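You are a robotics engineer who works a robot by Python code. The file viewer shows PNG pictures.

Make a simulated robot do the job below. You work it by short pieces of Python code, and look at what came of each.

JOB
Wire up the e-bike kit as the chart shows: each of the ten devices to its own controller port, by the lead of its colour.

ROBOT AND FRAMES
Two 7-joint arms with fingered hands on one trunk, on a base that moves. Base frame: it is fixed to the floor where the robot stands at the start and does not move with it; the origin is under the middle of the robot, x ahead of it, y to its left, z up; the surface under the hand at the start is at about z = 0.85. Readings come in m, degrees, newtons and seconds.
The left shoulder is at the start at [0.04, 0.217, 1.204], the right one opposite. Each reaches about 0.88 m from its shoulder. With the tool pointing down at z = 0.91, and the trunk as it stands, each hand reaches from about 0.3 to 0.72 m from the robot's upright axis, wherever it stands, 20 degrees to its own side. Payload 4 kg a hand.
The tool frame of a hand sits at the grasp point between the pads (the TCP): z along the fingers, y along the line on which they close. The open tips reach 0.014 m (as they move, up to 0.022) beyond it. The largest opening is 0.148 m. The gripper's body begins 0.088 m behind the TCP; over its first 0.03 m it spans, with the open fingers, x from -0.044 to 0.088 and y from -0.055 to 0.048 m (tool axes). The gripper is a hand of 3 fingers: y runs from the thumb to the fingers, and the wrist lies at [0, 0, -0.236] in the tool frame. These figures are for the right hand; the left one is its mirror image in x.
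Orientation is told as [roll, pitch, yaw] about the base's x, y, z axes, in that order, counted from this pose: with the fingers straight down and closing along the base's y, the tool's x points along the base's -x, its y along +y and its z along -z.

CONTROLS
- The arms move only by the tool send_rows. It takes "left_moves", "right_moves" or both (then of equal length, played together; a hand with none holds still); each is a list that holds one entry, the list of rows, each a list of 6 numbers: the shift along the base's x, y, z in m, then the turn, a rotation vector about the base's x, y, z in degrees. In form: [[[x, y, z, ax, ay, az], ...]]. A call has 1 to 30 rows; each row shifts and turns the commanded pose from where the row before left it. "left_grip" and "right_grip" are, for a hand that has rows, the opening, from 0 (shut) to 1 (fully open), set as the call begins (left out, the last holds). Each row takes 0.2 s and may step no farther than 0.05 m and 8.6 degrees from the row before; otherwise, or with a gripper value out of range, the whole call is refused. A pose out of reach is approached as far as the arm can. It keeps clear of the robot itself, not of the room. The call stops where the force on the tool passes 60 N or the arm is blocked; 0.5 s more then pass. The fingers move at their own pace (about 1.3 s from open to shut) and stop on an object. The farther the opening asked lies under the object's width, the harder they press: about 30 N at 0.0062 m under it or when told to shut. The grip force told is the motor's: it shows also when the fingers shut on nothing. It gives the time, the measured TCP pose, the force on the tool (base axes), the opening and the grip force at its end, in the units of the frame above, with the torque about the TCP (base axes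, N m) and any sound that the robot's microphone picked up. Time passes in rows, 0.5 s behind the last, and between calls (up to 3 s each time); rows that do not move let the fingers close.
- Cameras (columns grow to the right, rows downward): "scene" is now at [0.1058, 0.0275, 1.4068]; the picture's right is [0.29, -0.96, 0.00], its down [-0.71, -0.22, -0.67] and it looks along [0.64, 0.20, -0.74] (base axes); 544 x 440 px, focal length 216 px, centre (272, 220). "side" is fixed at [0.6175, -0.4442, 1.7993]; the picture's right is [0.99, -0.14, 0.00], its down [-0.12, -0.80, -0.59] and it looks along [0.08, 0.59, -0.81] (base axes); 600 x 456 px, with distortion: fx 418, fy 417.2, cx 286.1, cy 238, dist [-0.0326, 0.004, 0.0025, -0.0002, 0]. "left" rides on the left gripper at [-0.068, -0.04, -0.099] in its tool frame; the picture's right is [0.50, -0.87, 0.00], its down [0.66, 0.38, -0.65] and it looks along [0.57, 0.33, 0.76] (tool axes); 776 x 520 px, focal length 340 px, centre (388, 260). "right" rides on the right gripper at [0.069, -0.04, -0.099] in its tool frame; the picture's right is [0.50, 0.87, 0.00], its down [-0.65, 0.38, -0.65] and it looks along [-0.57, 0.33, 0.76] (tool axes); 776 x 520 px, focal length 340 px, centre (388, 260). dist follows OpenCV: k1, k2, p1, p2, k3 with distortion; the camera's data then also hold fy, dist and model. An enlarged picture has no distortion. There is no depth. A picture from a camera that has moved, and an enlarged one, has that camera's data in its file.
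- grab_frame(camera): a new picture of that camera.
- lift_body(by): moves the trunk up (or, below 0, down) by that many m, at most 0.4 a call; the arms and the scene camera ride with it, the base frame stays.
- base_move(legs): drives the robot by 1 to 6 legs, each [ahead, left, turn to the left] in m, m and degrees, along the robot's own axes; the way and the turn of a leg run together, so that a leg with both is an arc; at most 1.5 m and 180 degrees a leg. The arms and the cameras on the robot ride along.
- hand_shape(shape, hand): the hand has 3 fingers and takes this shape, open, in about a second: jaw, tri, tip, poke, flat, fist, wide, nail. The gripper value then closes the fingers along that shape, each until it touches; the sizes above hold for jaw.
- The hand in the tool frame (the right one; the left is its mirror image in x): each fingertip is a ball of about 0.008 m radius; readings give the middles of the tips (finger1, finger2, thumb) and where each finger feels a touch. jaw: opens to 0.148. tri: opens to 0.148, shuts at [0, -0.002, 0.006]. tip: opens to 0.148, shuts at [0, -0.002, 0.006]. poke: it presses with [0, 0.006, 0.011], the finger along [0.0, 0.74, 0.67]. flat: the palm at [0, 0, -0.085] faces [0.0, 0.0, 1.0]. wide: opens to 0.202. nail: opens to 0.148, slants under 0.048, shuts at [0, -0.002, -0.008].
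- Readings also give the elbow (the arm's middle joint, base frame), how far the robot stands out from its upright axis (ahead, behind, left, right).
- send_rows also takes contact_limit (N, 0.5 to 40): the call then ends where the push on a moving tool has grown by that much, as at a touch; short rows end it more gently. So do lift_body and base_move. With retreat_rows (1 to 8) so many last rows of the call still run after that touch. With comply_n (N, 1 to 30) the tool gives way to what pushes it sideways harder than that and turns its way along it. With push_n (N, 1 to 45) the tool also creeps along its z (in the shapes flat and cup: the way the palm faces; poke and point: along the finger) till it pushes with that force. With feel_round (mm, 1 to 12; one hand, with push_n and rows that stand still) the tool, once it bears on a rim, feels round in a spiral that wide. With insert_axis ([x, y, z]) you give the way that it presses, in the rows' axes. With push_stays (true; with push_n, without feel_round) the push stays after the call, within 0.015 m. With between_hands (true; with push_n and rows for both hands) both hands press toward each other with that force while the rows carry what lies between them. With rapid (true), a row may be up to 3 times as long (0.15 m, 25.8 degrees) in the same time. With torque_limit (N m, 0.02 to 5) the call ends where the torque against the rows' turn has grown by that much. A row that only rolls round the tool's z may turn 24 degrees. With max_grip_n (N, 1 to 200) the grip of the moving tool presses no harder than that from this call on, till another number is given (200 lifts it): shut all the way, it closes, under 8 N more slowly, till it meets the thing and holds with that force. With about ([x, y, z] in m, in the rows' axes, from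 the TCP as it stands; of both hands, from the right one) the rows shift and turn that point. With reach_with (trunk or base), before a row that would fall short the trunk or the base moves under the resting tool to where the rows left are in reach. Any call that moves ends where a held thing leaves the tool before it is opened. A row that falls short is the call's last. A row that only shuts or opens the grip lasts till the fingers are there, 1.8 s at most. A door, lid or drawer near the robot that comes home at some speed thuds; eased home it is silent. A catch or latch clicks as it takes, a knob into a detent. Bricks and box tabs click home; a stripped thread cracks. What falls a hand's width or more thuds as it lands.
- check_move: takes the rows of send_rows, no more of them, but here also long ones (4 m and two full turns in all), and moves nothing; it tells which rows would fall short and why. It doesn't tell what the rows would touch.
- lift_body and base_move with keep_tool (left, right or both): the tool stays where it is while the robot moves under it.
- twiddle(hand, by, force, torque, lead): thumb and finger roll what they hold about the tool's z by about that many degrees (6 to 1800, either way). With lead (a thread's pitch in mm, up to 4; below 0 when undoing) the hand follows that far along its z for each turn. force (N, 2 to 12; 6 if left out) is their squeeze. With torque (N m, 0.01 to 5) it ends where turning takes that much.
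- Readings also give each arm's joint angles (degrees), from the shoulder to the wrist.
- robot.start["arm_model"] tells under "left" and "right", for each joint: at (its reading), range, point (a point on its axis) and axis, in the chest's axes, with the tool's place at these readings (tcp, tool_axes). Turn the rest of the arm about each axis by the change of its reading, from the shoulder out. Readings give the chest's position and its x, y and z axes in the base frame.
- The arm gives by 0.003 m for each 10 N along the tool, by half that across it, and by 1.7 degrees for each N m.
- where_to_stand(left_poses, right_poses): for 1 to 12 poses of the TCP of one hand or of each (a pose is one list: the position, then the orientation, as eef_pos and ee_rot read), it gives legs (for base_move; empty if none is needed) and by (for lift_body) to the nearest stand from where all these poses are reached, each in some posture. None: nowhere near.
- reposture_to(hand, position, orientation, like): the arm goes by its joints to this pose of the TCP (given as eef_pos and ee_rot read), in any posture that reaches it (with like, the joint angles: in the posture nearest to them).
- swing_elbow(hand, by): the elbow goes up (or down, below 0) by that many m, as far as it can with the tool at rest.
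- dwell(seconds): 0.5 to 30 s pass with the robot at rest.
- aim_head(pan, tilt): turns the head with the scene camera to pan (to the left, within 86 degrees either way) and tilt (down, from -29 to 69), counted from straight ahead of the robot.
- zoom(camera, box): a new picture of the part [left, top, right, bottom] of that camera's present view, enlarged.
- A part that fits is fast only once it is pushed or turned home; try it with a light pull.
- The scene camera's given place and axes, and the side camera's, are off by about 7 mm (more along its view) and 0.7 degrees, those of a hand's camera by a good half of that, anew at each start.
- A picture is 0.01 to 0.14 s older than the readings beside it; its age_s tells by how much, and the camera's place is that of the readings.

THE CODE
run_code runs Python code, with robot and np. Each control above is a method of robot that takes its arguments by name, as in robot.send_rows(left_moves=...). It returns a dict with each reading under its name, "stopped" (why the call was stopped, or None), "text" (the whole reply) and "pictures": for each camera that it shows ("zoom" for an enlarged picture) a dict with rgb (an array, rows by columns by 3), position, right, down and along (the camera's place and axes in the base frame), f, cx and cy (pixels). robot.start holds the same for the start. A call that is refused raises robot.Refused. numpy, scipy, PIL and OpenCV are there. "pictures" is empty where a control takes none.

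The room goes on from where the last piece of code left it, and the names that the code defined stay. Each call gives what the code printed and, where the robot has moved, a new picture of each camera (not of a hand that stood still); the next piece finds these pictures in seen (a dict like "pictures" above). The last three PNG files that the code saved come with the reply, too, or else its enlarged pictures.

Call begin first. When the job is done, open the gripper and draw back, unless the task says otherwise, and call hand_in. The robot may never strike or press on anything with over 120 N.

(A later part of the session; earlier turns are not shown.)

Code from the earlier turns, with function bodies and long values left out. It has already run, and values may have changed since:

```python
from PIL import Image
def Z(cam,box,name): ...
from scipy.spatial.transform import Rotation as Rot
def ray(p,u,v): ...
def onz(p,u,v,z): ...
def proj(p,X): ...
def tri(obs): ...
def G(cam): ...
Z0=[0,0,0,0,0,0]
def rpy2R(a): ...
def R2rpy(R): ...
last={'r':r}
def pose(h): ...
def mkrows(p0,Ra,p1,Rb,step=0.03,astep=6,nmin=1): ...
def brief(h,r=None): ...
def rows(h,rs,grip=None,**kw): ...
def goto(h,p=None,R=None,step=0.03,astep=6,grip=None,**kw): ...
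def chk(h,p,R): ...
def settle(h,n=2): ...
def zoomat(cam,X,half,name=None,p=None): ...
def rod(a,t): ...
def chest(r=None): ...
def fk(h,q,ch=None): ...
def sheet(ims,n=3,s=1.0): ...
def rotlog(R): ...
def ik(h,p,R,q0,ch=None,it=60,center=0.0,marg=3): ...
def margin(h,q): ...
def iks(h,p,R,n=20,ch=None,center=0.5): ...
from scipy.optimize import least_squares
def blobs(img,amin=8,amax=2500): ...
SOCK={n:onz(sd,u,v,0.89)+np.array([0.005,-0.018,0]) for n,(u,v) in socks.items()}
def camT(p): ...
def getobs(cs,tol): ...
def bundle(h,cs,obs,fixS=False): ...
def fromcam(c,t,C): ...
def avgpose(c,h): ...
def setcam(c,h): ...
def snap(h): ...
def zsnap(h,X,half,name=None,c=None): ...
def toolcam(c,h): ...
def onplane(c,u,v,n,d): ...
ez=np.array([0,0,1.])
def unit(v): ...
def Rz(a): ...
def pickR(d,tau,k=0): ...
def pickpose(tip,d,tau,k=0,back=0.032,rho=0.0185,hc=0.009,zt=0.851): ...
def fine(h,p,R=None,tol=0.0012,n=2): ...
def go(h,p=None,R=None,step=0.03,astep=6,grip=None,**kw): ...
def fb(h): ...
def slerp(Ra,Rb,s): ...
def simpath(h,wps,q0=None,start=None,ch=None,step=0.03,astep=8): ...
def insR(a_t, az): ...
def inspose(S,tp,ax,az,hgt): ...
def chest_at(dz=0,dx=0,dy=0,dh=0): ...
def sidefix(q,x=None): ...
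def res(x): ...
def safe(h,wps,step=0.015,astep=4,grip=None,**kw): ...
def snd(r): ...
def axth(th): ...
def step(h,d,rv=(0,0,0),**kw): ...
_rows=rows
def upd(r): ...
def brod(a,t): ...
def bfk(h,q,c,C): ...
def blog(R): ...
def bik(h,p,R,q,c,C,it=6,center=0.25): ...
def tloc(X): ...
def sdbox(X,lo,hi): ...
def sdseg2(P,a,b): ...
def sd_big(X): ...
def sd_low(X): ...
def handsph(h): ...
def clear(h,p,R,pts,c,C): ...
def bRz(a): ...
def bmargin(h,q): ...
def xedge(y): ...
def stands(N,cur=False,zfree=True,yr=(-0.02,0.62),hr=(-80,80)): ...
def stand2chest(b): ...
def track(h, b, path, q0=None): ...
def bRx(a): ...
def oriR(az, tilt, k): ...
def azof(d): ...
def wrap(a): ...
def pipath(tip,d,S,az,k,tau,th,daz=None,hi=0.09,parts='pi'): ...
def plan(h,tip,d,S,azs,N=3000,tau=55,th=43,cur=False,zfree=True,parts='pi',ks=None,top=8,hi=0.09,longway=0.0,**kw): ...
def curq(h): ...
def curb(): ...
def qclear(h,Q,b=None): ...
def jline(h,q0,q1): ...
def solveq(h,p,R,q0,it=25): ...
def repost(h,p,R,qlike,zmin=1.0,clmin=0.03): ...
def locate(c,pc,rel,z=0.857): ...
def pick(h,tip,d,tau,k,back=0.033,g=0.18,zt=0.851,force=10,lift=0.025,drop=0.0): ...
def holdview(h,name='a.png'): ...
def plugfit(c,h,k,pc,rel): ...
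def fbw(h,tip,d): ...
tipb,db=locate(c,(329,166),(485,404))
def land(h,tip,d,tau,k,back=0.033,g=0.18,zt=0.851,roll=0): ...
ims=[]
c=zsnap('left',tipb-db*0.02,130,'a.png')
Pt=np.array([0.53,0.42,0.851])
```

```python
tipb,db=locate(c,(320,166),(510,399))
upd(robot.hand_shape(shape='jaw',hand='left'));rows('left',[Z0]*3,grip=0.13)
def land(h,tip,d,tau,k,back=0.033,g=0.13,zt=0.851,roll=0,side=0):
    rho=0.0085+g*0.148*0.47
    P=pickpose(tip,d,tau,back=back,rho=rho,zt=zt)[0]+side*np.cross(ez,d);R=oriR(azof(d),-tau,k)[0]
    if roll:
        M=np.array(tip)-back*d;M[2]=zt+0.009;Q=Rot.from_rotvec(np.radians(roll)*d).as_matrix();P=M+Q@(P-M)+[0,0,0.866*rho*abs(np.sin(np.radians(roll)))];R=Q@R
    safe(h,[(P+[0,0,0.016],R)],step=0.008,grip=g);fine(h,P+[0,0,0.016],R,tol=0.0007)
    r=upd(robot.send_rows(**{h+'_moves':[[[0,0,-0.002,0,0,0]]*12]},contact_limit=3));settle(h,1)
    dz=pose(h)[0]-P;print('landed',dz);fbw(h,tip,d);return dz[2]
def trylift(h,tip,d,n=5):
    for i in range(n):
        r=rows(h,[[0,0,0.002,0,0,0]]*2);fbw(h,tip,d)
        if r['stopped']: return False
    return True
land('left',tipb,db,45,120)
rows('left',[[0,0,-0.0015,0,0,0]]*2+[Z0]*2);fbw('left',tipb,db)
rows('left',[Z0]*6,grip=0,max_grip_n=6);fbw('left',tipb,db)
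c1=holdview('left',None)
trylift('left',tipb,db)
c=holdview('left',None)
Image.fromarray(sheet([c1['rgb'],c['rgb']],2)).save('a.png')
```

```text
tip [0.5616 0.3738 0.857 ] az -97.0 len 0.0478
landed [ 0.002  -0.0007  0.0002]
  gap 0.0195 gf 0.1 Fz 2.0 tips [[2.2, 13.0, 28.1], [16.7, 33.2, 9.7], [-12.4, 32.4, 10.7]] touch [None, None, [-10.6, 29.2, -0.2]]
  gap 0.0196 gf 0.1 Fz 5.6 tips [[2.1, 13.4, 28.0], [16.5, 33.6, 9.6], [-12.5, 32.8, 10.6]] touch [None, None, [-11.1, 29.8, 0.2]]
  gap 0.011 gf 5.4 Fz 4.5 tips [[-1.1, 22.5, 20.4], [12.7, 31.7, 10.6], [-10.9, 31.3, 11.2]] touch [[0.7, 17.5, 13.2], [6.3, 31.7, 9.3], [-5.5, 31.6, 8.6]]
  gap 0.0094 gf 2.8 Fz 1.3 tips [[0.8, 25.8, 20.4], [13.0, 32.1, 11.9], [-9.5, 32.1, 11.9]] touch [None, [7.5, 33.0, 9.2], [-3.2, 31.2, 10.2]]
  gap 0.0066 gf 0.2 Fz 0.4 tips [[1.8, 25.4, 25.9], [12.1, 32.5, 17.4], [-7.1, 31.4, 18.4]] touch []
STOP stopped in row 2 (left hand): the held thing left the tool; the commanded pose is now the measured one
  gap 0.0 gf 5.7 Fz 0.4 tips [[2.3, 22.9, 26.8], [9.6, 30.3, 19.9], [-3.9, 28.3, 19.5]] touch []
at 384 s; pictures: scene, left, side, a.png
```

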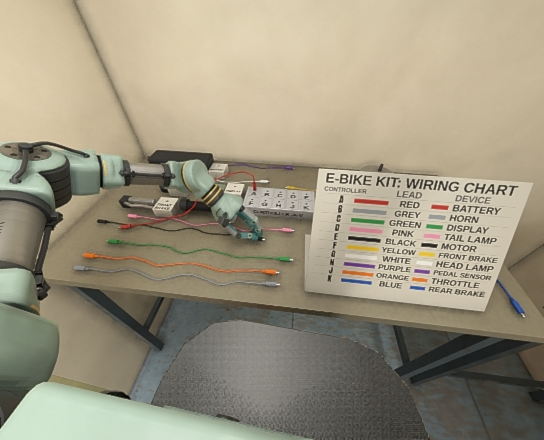

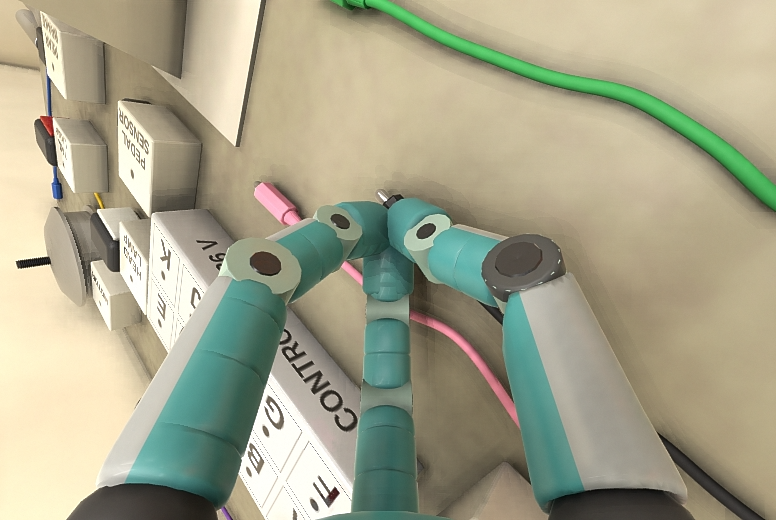

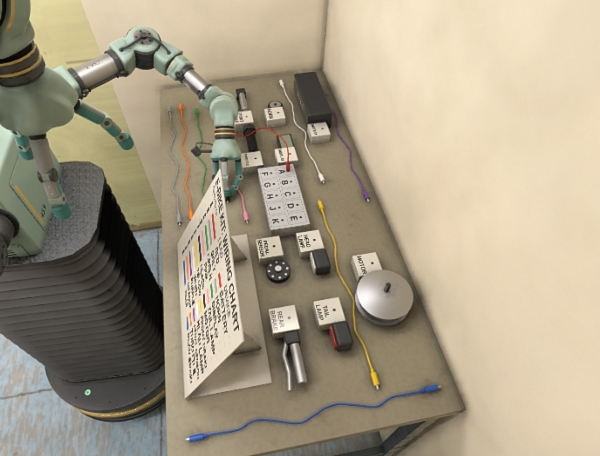

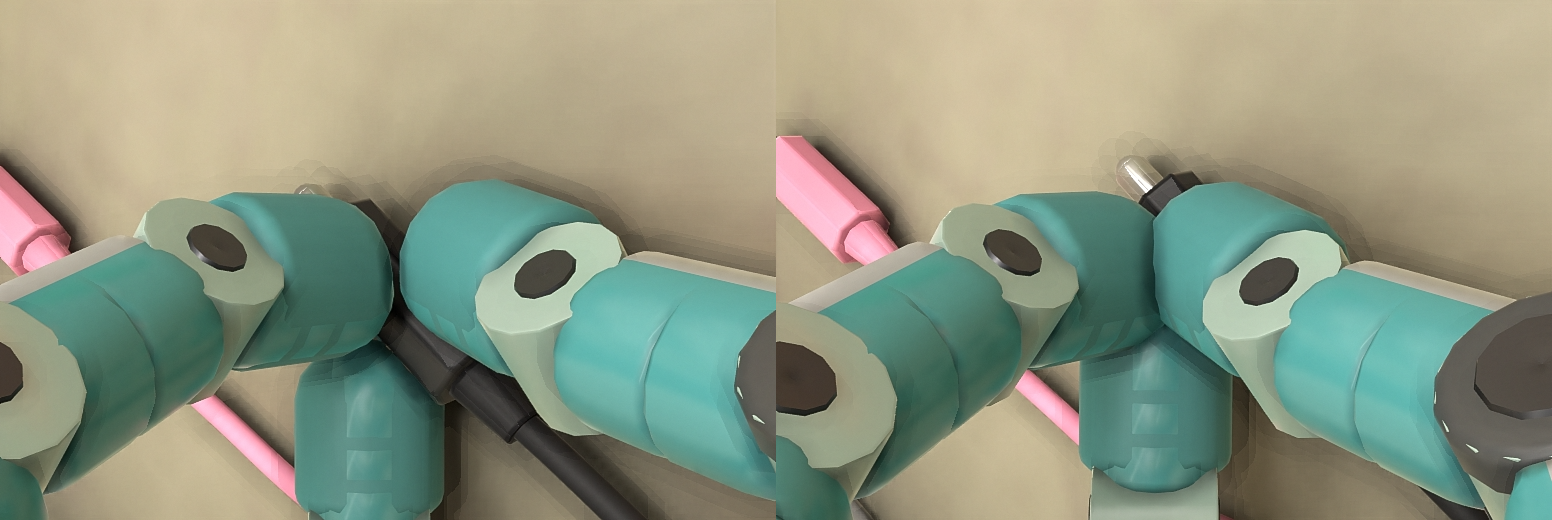

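```python
rows('left',[[0,0,0.002,0,0,0]]*1+[Z0]*2,grip=0.3)
go('left',pose('left')[0]+[0,0,0.06]);rows('left',[Z0]*2,grip=0.19)
Rp=oriR(azof(db),-45,0)[0];Pp=pickpose(tipb,db,45)[0]
safe('left',[(Pp+[0,0,0.08],oriR(azof(db),-45,60)[0]),(Pp+[0,0,0.08],Rp),(Pp+[0,0,0.016],Rp)],astep=7);print(curq('left'))
c=zsnap('left',tipb-db*0.02,130,'a.png')
```

```text
Traceback (most recent call last):
  File "code60", line 5, in <module>
    safe('left',[(Pp+[0,0,0.08],oriR(azof(db),-45,60)[0]),(Pp+[0,0,0.08],Rp),(Pp+[0,0,0.016],Rp)],astep=7);print(curq('left'))
    ~~~~^^^^^^^^^^^^^^^^^^^^^^^^^^^^^^^^^^^^^^^^^^^^^^^^^^^^^^^^^^^^^^^^^^^^^^^^^^^^^^^^^^^^^^^^^^^^^^^^^^
  File "code33", line 23, in safe
    if not t.startswith('every'): raise Exception(t)
                                  ^^^^^^^^^^^^^^^^^^
Exception: left hand would fall short: row 5, 6, 7, 8, 9, 10, 11, 12 (row 5: joint 3, 7 at its end (1 is at the shoulder); short by 0.003 m and 10.0 degrees; another posture of the arm reaches the last pose; with reach_with the robot looks for a place from which the rows are in reach)
left fingertips at the last pose, as now bent (base frame): [[0.584, 0.404, 0.876], [0.546, 0.409, 0.876], [0.562, 0.383, 0.899]]
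at 387 s; pictures: scene, left, side
```

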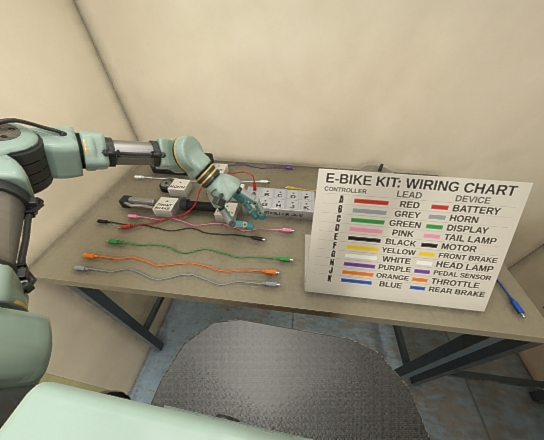

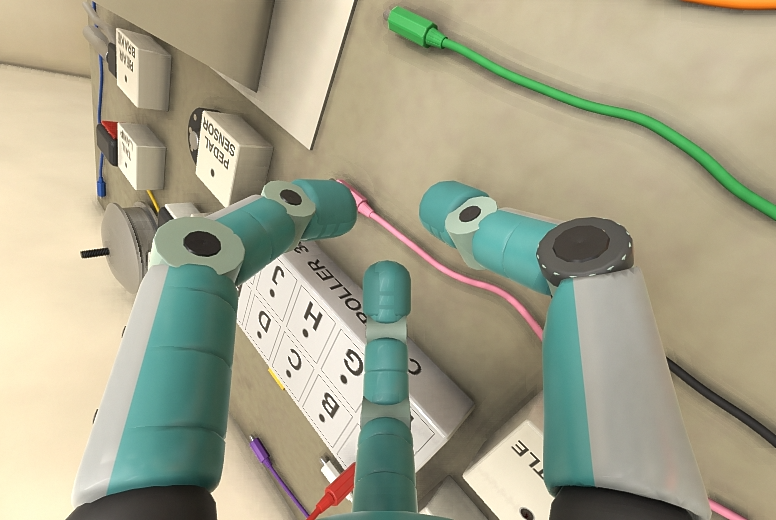

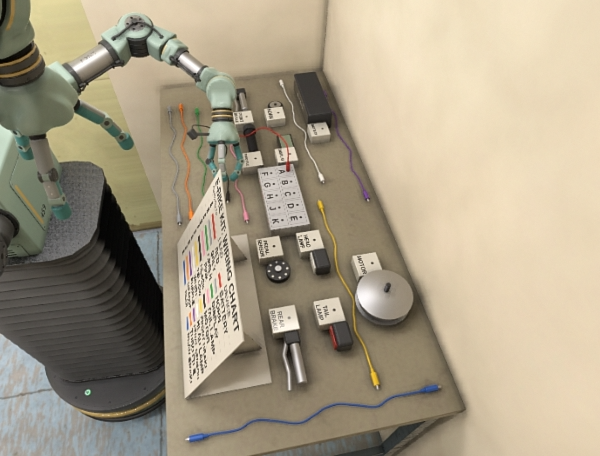

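```python
o2=plan('left',tipb,db,SOCK['E'],range(110,190,10),cur=True,N=2000,ks=[0],tau=45,th=53)
o1=plan('left',tipb,db,SOCK['E'],range(90,190,10),N=4000,ks=[0],tau=45,th=53)
```

```text
left feasible 52
0 b [ 0.05  0.28 -0.6   1.2 ] az 140.0 k 0.0 daz -123 mg 22 cl 0.014 [ 69.  46. -72.  89. 137. -81. 141.] [ 64.  22. -71.  78.  63. -49.  32.]
1 b [ 0.05  0.28 -0.6   1.23] az 140.0 k 0.0 daz -123 mg 22 cl 0.014 [ 62.  44. -66.  88. 134. -83. 140.] [ 62.  21. -73.  75.  61. -44.  30.]
2 b [ 0.05  0.28 -0.6   1.18] az 130.0 k 0.0 daz -133 mg 19 cl 0.014 [ 74.  47. -77.  90. 140. -78. 140.] [ 64.  21. -64.  73.  82. -52.   6.]
3 b [ 0.05  0.28 -0.6   1.18] az 130.0 k 0.0 daz -133 mg 19 cl 0.014 [ 74.  47. -76.  90. 140. -79. 140.] [ 64.  21. -63.  73.  82. -52.   6.]
4 b [ 0.05  0.28 -0.6   1.17] az 130.0 k 0.0 daz -133 mg 18 cl 0.014 [ 79.  47. -83.  91. 143. -76. 138.] [ 64.  22. -63.  74.  82. -53.   8.]
5 b [ 0.05  0.28 -0.6   1.18] az 140.0 k 0.0 daz -123 mg 20 cl 0.014 [ 76.  47. -80.  90. 142. -77. 138.] [ 66.  22. -70.  80.  65. -51.  33.]
6 b [ 0.05  0.28 -0.6   1.22] az 130.0 k 0.0 daz -133 mg 17 cl 0.014 [ 66.  45. -70.  88. 136. -81. 139.] [ 61.  21. -65.  70.  81. -47.   2.]
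7 b [ 0.05  0.28 -0.6   1.25] az 140.0 k 0.0 daz -123 mg 18 cl 0.014 [ 62.  44. -69.  86. 133. -79. 136.] [ 61.  21. -74.  73.  59. -41.  28.]
left feasible 155
0 b [  0.09   0.06 -11.3    1.12] az 120.0 k 0.0 daz 217 mg 34 cl 0.044 [  73.   84.  -71.   85.  -81.  107. -119.] [ 70.  66. -70.  82. -77.  56. 118.]
1 b [  0.04   0.17 -22.     1.06] az 110.0 k 0.0 daz 207 mg 32 cl 0.044 [ 70.  89. -60.  97. -78.  98. -97.] [ 79.  66. -74.  78. -77.  64. 116.]
2 b [  0.08   0.06 -20.98   1.24] az 110.0 k 0.0 daz 207 mg 30 cl 0.044 [  58.   93.  -85.   84.  -60.   82. -130.] [ 44.  67. -55.  68. -65.  61.  87.]
3 b [  0.04   0.09 -17.2    1.11] az 120.0 k 0.0 daz 217 mg 29 cl 0.044 [  90.   86.  -89.   83.  -78.  104. -116.] [ 71.  67. -71.  78. -77.  56. 118.]
4 b [  0.03   0.14 -17.83   1.14] az 120.0 k 0.0 daz 217 mg 29 cl 0.044 [  67.   82.  -68.   88.  -77.   94. -108.] [ 67.  61. -68.  77. -82.  51. 124.]
5 b [  0.08   0.14 -10.92   1.19] az 110.0 k 0.0 daz 207 mg 28 cl 0.044 [  69.   78.  -78.   96.  -74.   82. -104.] [ 63.  52. -67.  74. -79.  58. 107.]
6 b [  0.06   0.13 -25.23   1.11] az 90.0 k 0.0 daz 187 mg 26 cl 0.044 [  64.  100.  -68.   98.  -68.   90. -108.] [ 77.  64. -77.  57. -70.  90.  72.]
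7 b [  0.05   0.18 -23.11   1.23] az 90.0 k 0.0 daz 187 mg 24 cl 0.044 [  28.   89.  -48.   98.  -64.   69. -106.] [ 62.  51. -66.  46. -73.  84.  67.]
at 387 s; pictures: none, as the robot has not moved
```

```python
pl=o2[0]
safe('left',[([0.55,0.5,1.13],None)],step=0.02)
repost('left',np.array([0.55,0.5,1.13]),Rp,pl['Q'][0])
def trunk(z,keep='both'):
    dz=z-last['r']['chest position'][2]
    if abs(dz)>0.015:
        r=upd(robot.lift_body(by=float(dz),**({'keep_tool':keep} if keep else {})));print('trunk',r['chest position'],r['stopped'])
trunk(1.2,'left')
safe('left',[(Pp+[0,0,0.08],Rp),(Pp+[0,0,0.016],Rp)],astep=7);print(curq('left'))
c=zsnap('left',tipb-db*0.02,130,'a.png')
```

```text
repost [ 125.   52. -120.   83.  -54.   92.  137.] -> [  88.   52.  -58.   83.  163. -119.  167.] e 0.019 cl 0.182 zmin 1.122
Traceback (most recent call last):
  File "code62", line 4, in <module>
    repost('left',np.array([0.55,0.5,1.13]),Rp,pl['Q'][0])
    ~~~~~~^^^^^^^^^^^^^^^^^^^^^^^^^^^^^^^^^^^^^^^^^^^^^^^^
  File "code52", line 16, in repost
    if e>0.003 or cl<clmin or zm<zmin: raise Exception('joint line not clear')
                                       ^^^^^^^^^^^^^^^^^^^^^^^^^^^^^^^^^^^^^^^
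Exception: joint line not clear
at 390 s; pictures: scene, left, side
```

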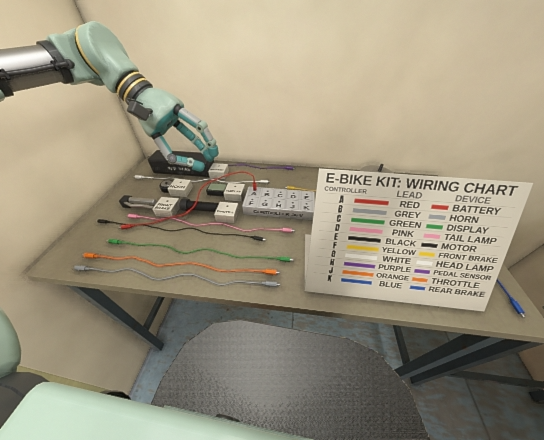

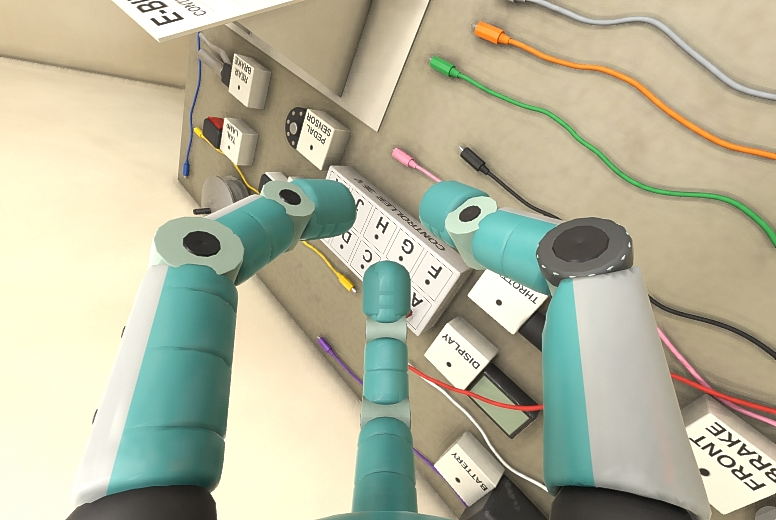

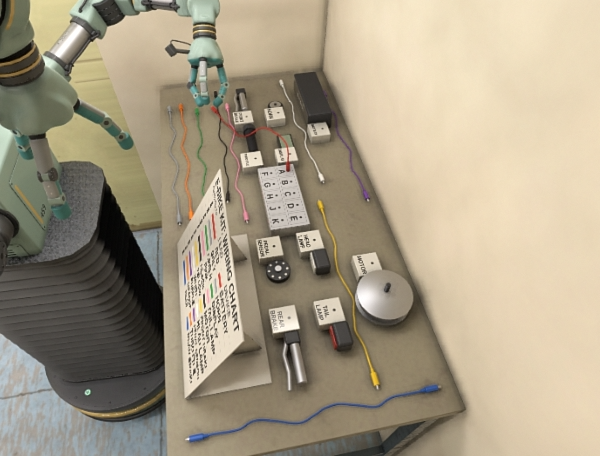

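```python
def trunk(z,keep=None):
    dz=z-last['r']['chest position'][2];lo,hi=last['r']['trunk travel left (down, up)'];dz=min(max(dz,lo+0.002),hi-0.002)
    if abs(dz)>0.012:
        r=upd(robot.lift_body(by=float(dz),**({'keep_tool':keep} if keep else {})));print('trunk',r['chest position'],r['stopped'])
def toq(h,q,zt=1.08,**kw):
    c_,C_=stand2chest(curb()[None]);p,R,_,_=bfk(h,np.array(q)[None],c_,C_);p=p[0];R=R[0]
    for up in np.linspace(max(0,zt-p[2]),0,5):
        q1,e=solveq(h,p+[0,0,up],R,q)
        if e<0.002 and margin(h,q1).min()>5: break
    return repost(h,p+[0,0,up],R,q1,**kw)
trunk(1.33)
toq('left',pl['Q'][0])
trunk(1.2,'left')
safe('left',[(Pp+[0,0,0.08],Rp),(Pp+[0,0,0.016],Rp)],astep=7);print(curq('left'))
c=zsnap('left',tipb-db*0.02,130,'a.png')
```

```text
trunk [0.0551, 0.2792, 1.3302] None
repost [ 125.   51. -121.   83.  -53.   92.  137.] -> [ 71.  46. -75.  89. 139. -79. 139.] e 0.0 cl 0.121 zmin 1.08
  now [ 73.  46. -77.  90. 139. -78. 139.] [0.565  0.404  1.0813]
trunk [0.0542, 0.2777, 1.2018] None
[ 64.7  44.2 -75.7  85.7 134.8 -74.5 132. ]
at 404 s; pictures: scene, right, left, side, a.png
```

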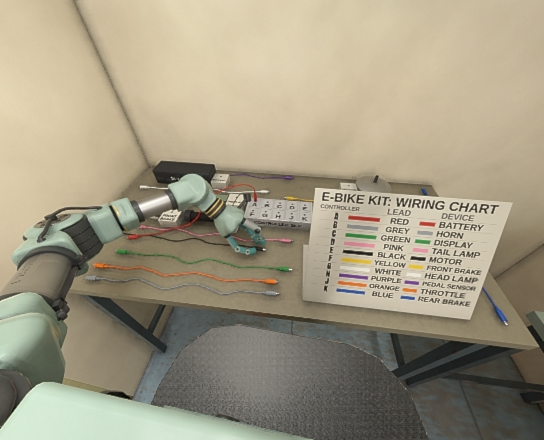

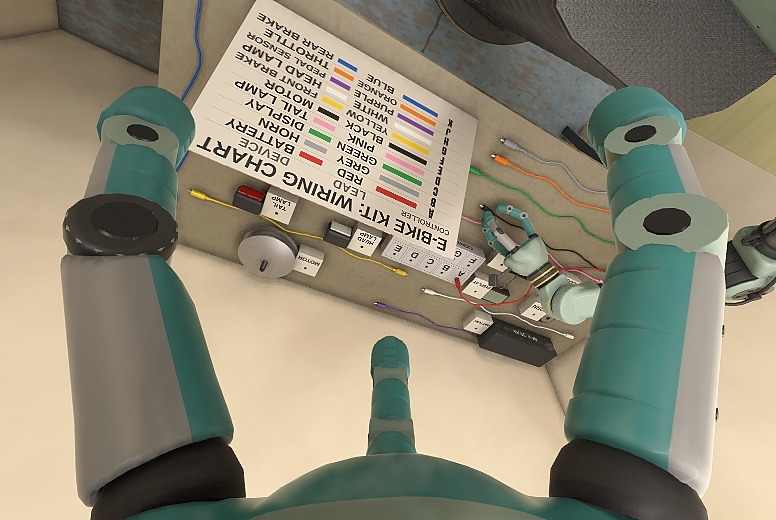

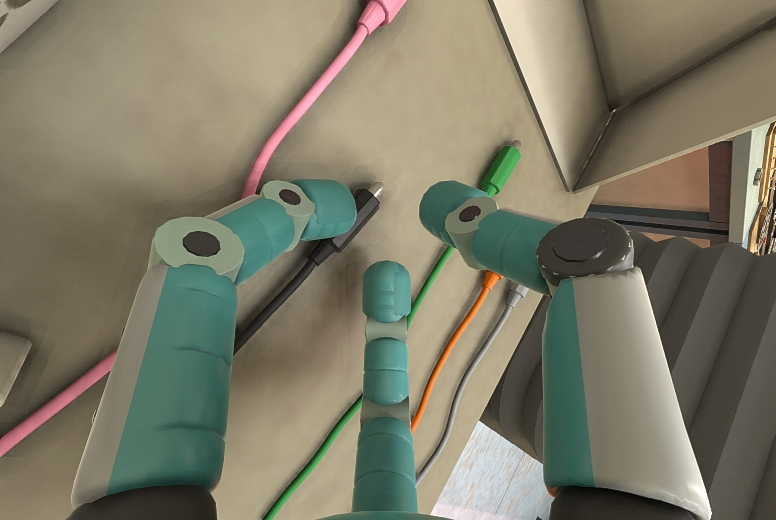

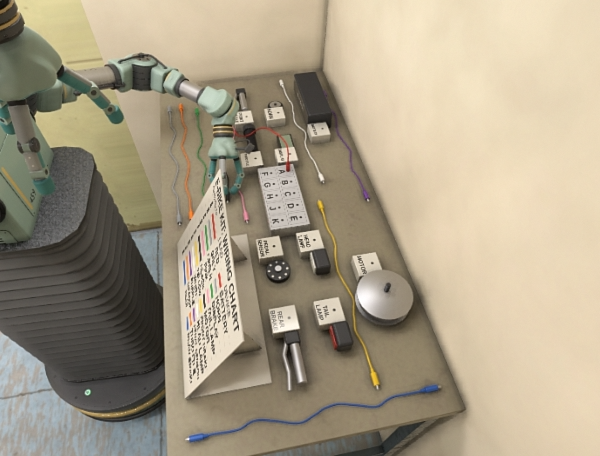

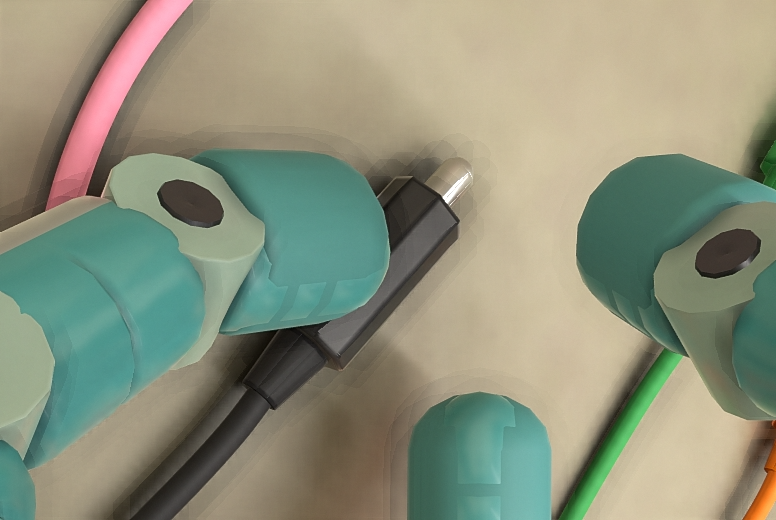

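```python
tipb,db=locate(c,(457,173),(260,393))
land('left',tipb,db,45,0,back=0.032,g=0.19,side=-0.001)
ims=[]
for g in [0.15,0.12,0.09,0.06,0]:
    rows('left',[Z0]*3,grip=g,max_grip_n=10);fbw('left',tipb,db)
    ims.append(holdview('left',None)['rgb'])
trylift('left',tipb,db)
c=holdview('left',None)
Image.fromarray(sheet(ims+[c['rgb']],3,0.8)).save('a.png')
```

```text
tip [0.5637 0.3732 0.857 ] az -95.6 len 0.0477
landed [ 0.0007  0.0008 -0.0015]
  gap 0.0283 gf 0.1 Fz 0.9 tips [[19.0, 32.7, 8.0], [-18.8, 32.4, 8.8], [-0.6, 10.2, 31.4]] touch [[16.2, 29.8, -1.4], [-15.3, 29.2, -0.4], None]
  gap 0.022 gf 0.1 Fz -0.1 tips [[16.8, 31.9, 8.1], [-17.4, 30.5, 9.0], [-0.0, 11.5, 28.7]] touch []
  gap 0.0177 gf 0.0 Fz -0.6 tips [[16.2, 31.2, 9.2], [-14.5, 31.7, 8.9], [0.3, 13.4, 27.1]] touch []
  gap 0.0133 gf 0.1 Fz -0.1 tips [[13.2, 31.3, 9.5], [-14.0, 30.4, 8.8], [0.1, 15.4, 25.0]] touch []
  gap 0.0076 gf 0.0 Fz 1.8 tips [[10.8, 29.8, 10.9], [-13.1, 30.7, 12.5], [-0.8, 17.1, 26.3]] touch [[4.1, 29.3, 8.5], [-6.6, 31.0, 10.3], None]
  gap 0.0042 gf 10.3 Fz -0.1 tips [[8.0, 28.7, 14.1], [-12.9, 28.7, 14.0], [-1.4, 24.6, 19.4]] touch [[3.7, 27.3, 10.1], [-7.3, 26.3, 9.1], None]
  gap 0.0041 gf 9.6 Fz 0.0 tips [[8.1, 27.5, 17.9], [-12.9, 27.0, 18.7], [-1.4, 22.9, 24.1]] touch [[3.8, 25.7, 15.0], [-7.7, 24.5, 13.4], None]
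  gap 0.0041 gf 9.7 Fz 0.6 tips [[8.5, 27.6, 22.5], [-12.5, 27.1, 23.3], [-1.0, 23.1, 28.7]] touch [[4.1, 25.2, 19.4], [-7.5, 25.5, 18.1], None]
  gap 0.0041 gf 9.6 Fz -0.4 tips [[9.6, 28.0, 25.8], [-11.4, 27.5, 26.6], [0.1, 23.5, 32.0]] touch [[5.3, 25.8, 23.1], [-6.4, 25.5, 21.5], None]
  gap 0.0041 gf 10.0 Fz -0.4 tips [[8.3, 27.9, 28.6], [-12.7, 27.4, 29.4], [-1.2, 23.3, 34.8]] touch [[4.9, 25.8, 25.7], [-7.2, 25.9, 24.1], None]
  gap 0.0041 gf 10.3 Fz -0.2 tips [[8.0, 27.7, 33.5], [-13.0, 27.3, 34.3], [-1.5, 23.2, 39.7]] touch [[3.4, 26.3, 30.3], [-7.7, 25.4, 29.6], None]
at 420 s; pictures: scene, left, side, a.png
```

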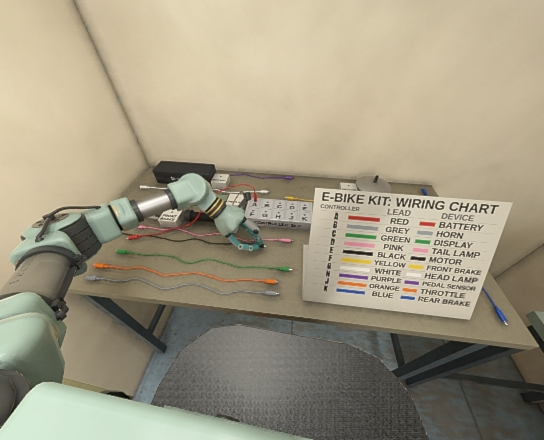

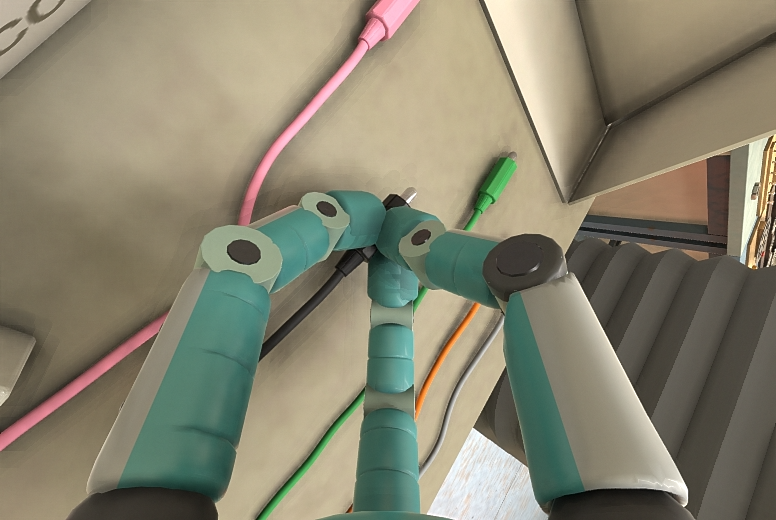

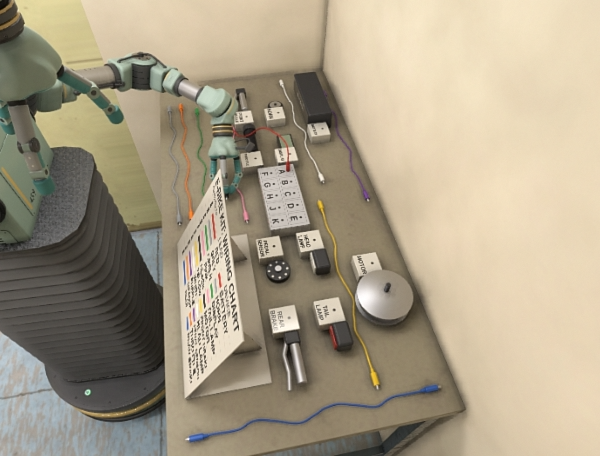

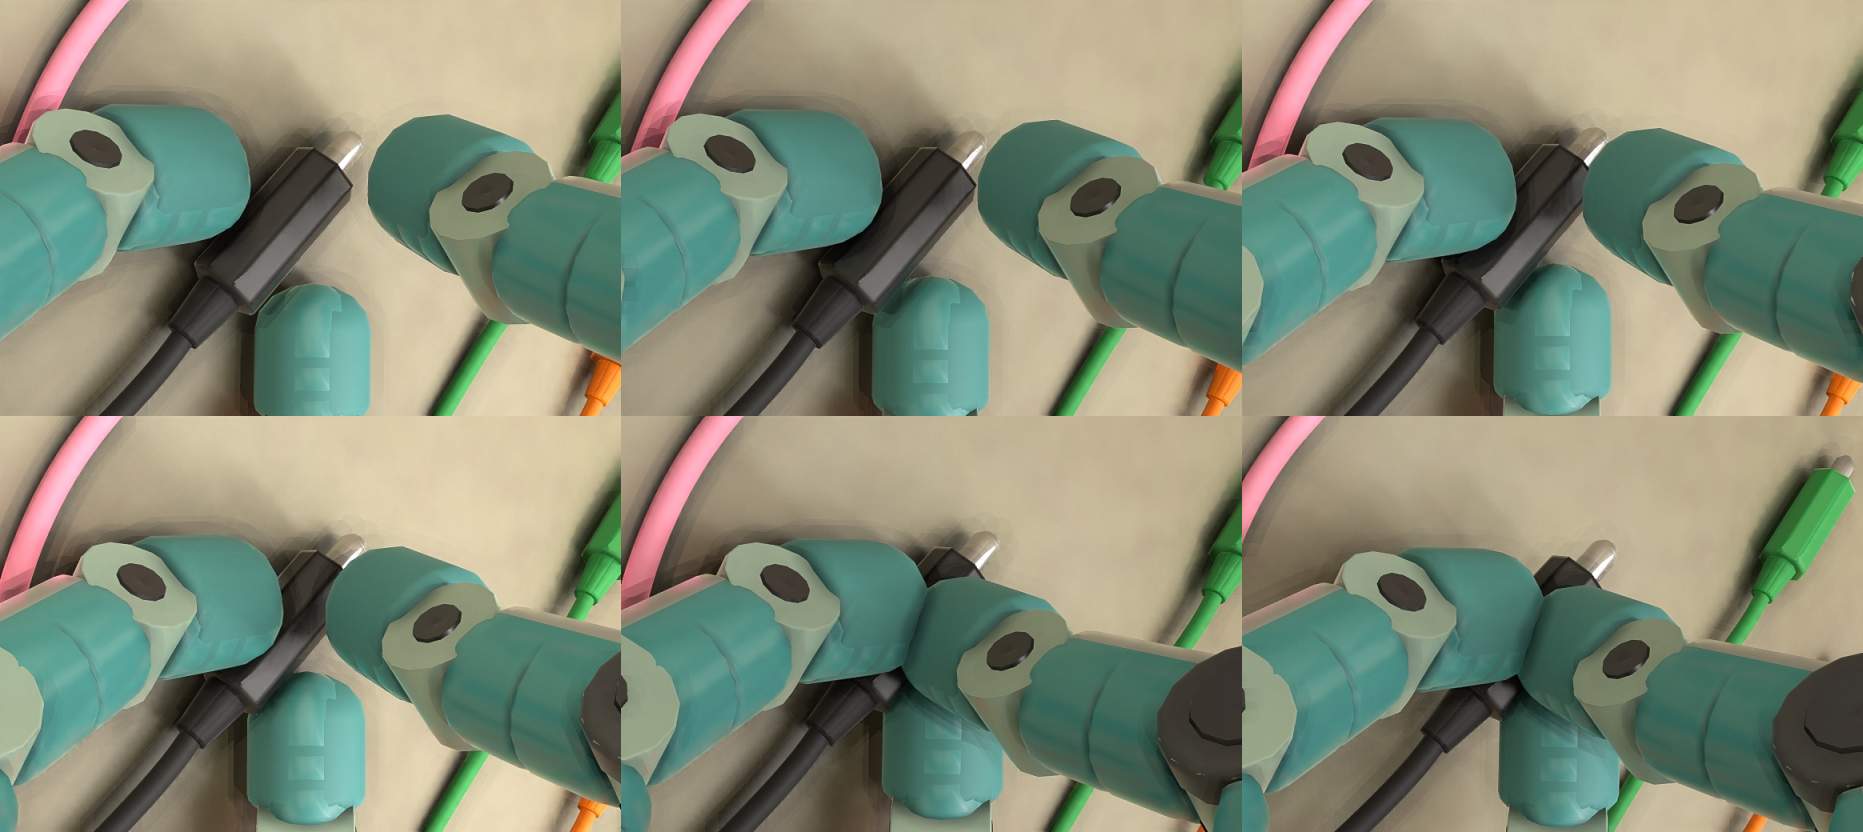

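```python
def carrywps(h,S,az,daz,th,tau=45,hi=0.96,top=0.06,n=8,k=0):
    P0,Ra=pose(h);W=np.array([np.cos(np.radians(az)),np.sin(np.radians(az)),0]);Pi=np.array(S)+[0,0,0.036+top]+W*0.016
    P1=P0.copy();P1[2]=max(hi,P0[2]);a0=az-daz;wp=[(P1,Ra)]
    for i in range(1,n+1):
        s=i/n;wp.append((P1*(1-s)+Pi*s,oriR(a0+daz*s,-tau+(th+tau)*s,k)[0]))
    return wp
def dazfor(d,az,ref): 
    x=float(wrap(az-azof(d)));return min([x,x+360,x-360],key=lambda v:abs(v-ref))
safe('left',carrywps('left',SOCK['E'],138,dazfor(db,138,-123),52),step=0.012,astep=4);brief('left');fb('left');print(curq('left'))
c=holdview('left')
```

```text
left t 431.6 pos [0.7506, 0.2751, 0.987] rot [52.2, -0.2, -132.2] F [-0.2, 0.7, -0.9] gap 0.0039 gf 9.7 stop None
  gap 0.0039 gf 9.7 F [-0.2, 0.7, -0.9] tips [[-0.0089, 0.0045, 0.0059], [0.0113, 0.0026, 0.0051], [-0.0002, -0.0041, 0.0042]] touch [[-0.0052, 0.0057, 0.01], [0.0056, 0.0042, 0.0098], None]
[ 70.6  22.7 -69.4  81.4  72.7 -56.3  30.7]
at 432 s; pictures: scene, left, side, a.png
```

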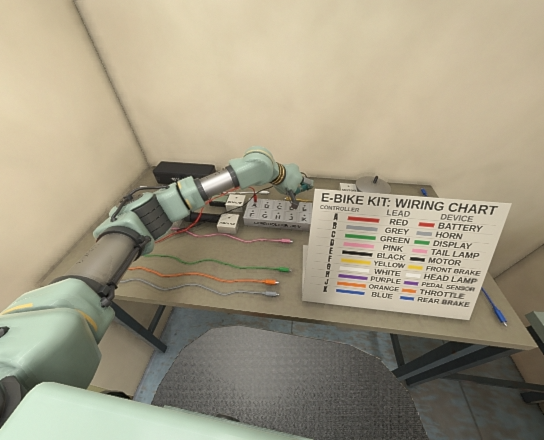

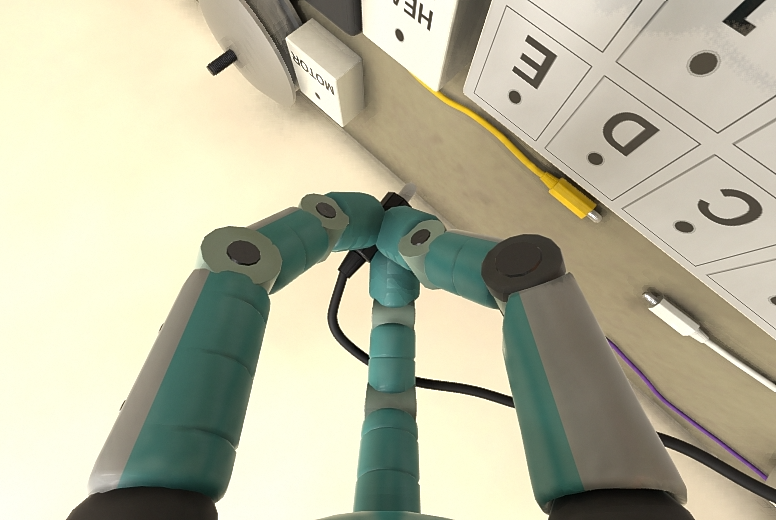

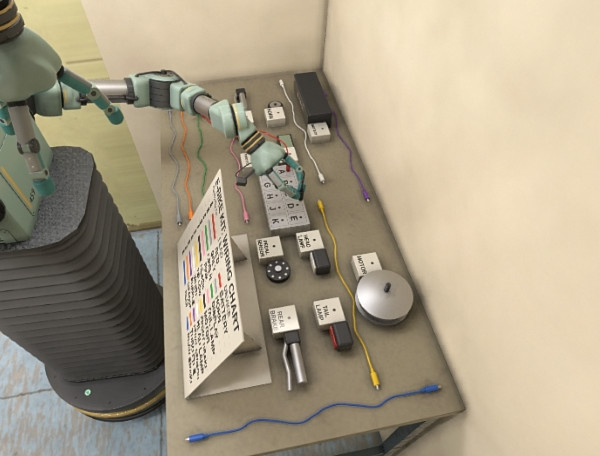

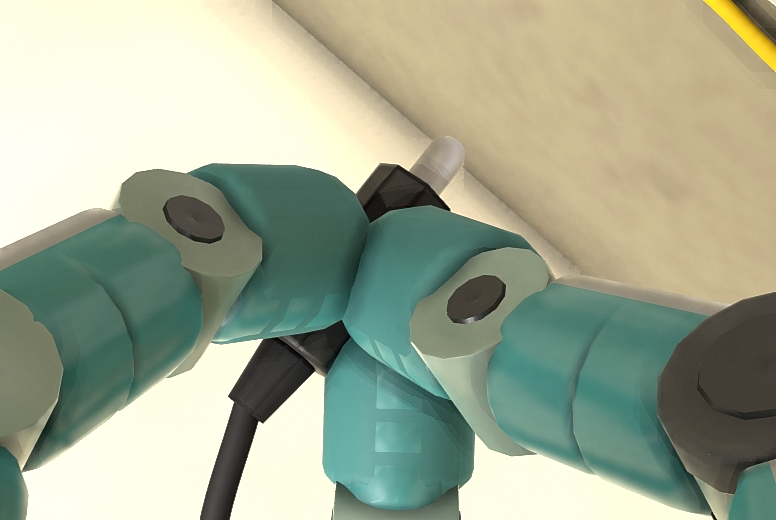

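```python
def hover(h,S,tp,ax,az,hgt=0.008,view=True):
    Pi,Ri=inspose(S,tp,ax,az,hgt);P0,Ra=pose(h)
    up=max(0,min(0.025,P0[2]-Pi[2]))
    safe(h,[(Pi+[0,0,up],Ri),(Pi,Ri)],step=0.008,astep=3);fine(h,Pi,Ri,tol=0.0007);brief(h);print(curq(h))
    if view: return views(h,S)
def views(h,S,dz=0.018):
    c=zsnap(h,np.array(S)+[0,0,dz],130,'a.png');q=sidefix(zoomat('side',np.array(S)+[0,0,dz],35,'b.png'))
    print('hole',proj(c,S),proj(q,S));return c,q
tp,ax=plugfit(c,'left',0,(448,153),(246,408))
c,q=hover('left',SOCK['E'],tp,ax,138)
```

```text
tip [ 0.     -0.0127  0.0378] len 0.0524 theta 39.1 offset 0.0139
left t 435.2 pos [0.7518, 0.2737, 0.9373] rot [39.2, -0.3, -131.8] F [-0.3, 1.1, 0.0] gap 0.0039 gf 9.5 stop None
[ 73.2  16.6 -73.5  69.3  82.6 -65.4  27.6]
hole [452.0357 182.2791] [296.9402 223.8716]
at 435 s; pictures: scene, left, side, a.png, b.png
```

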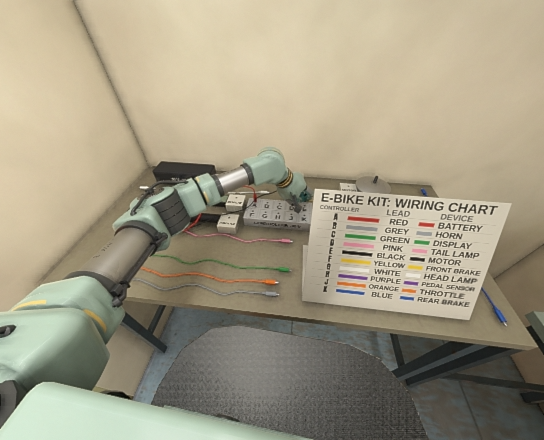

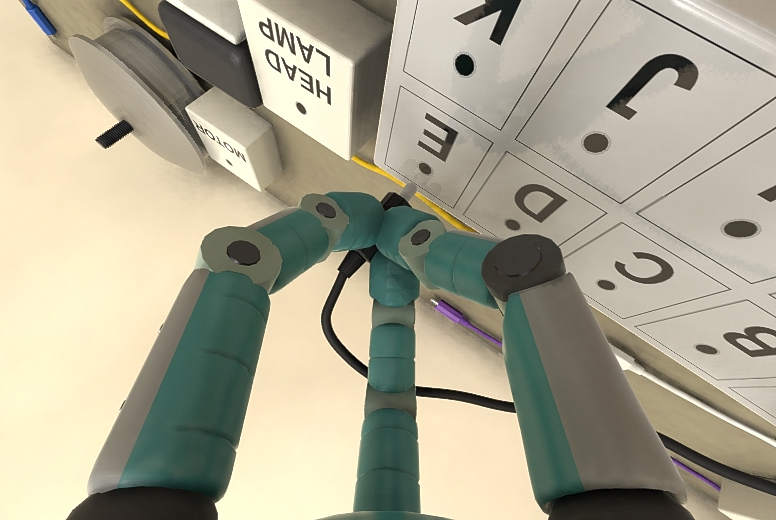

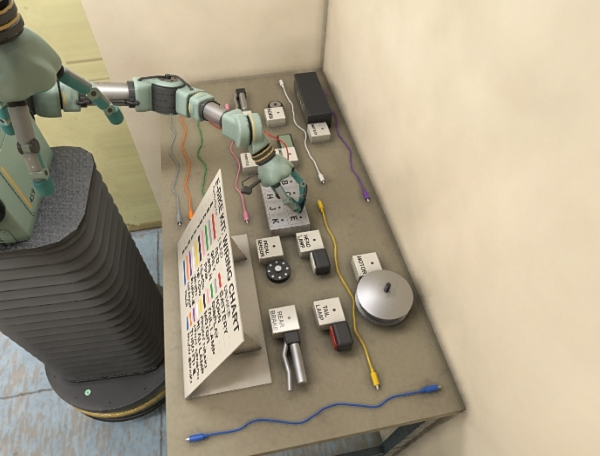

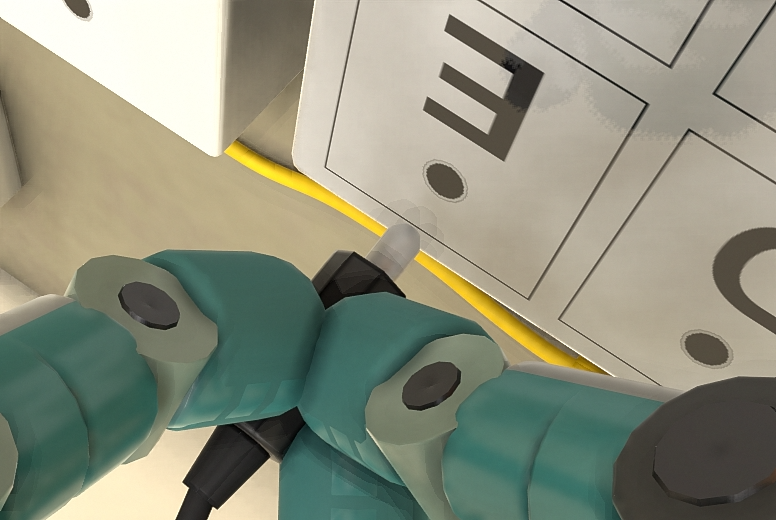

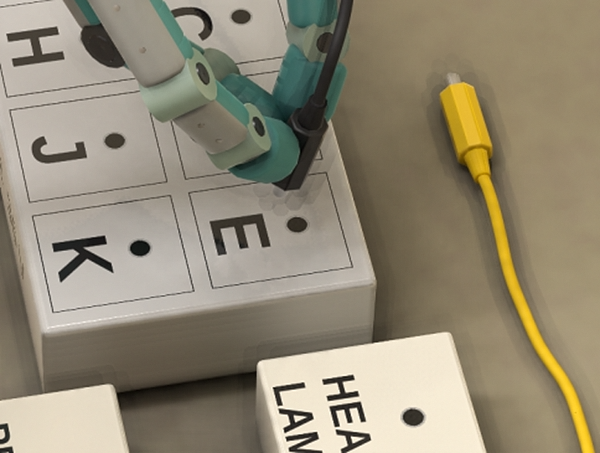

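```python
def plug2(c,q,pc1,rel1,pc2,rel2):
    A,e1=tri([(c,*pc1),(q,*pc2)]);B,e2=tri([(c,*rel1),(q,*rel2)])
    a=unit(A-B);tp=c['R'].T@(A+0.00275*a-c['P']);ax=c['R'].T@a
    print('err',e1[0],e2[0],'len',round(np.linalg.norm(A-B)+0.00275,4),'world dir',a,'tp',tp,'ax',ax,'theta',np.degrees(np.arccos(ax[2])).round(1));return tp,ax
tp,ax=plug2(c,q,(403,240),(201,494),(283,194),(316,103))
print(R2rpy(insR(ax,138)),R2rpy(pose('left')[1]))
```

```text
err 0.0003 0.0003 len 0.0483 world dir [-0.1991  0.0267 -0.9796] tp [-0.0038 -0.0145  0.0313] ax [-0.1076 -0.7486  0.6542] theta 49.1
[  48.8527    6.1787 -137.3728] [  39.2   -0.3 -131.8]
at 435 s; pictures: none, as the robot has not moved
```

```python
def plug1(c,h,pc,rel,x0=None):
    t=toolcam(c,h);o,d1=ray(t,*pc);_,d2=ray(t,*rel)
    T=[x for x in (last['r'].get(h+'_touch') or [])[:2] if x];M=np.mean(T,0) if len(T)==2 else np.array([0,0.004,0.0105])
    if x0 is None: x0=M[0]*0.5-0.0003*(1 if h=='left' else -1)
    def f(s):
        A=o+d1*s[0];B=o+d2*s[1];a=unit(A-B);C_=A+a*((M-A)@a);return [np.linalg.norm(A-B)-0.0455,C_[0]-x0]
    s=least_squares(f,[0.15,0.135],x_scale=0.01).x;A=o+d1*s[0];B=o+d2*s[1];ax=unit(A-B);tp=A+0.00275*ax
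    print('tp',tp,'ax',ax,'theta',np.degrees(np.arccos(ax[2])).round(1),'pinch from tip',round((tp-M)@ax,4));return tp,ax
plug1(c,'left',(403,240),(201,494))
c,q=hover('left',SOCK['E'],tp,ax,138,0.007)
```

```text
tp [-0.0035 -0.0144  0.0312] ax [-0.1228 -0.7642  0.6332] theta 50.7 pinch from tip 0.0281
left t 438.4 pos [0.7528, 0.2743, 0.9301] rot [48.7, 6.1, -137.5] F [-0.1, -0.4, 1.3] gap 0.0039 gf 9.8 stop None
[ 67.6  20.6 -71.7  75.7  71.6 -53.1  18.6]
hole [464.8067 167.7758] [296.9402 223.8716]
at 438 s; pictures: scene, left, side, a.png, b.png
```

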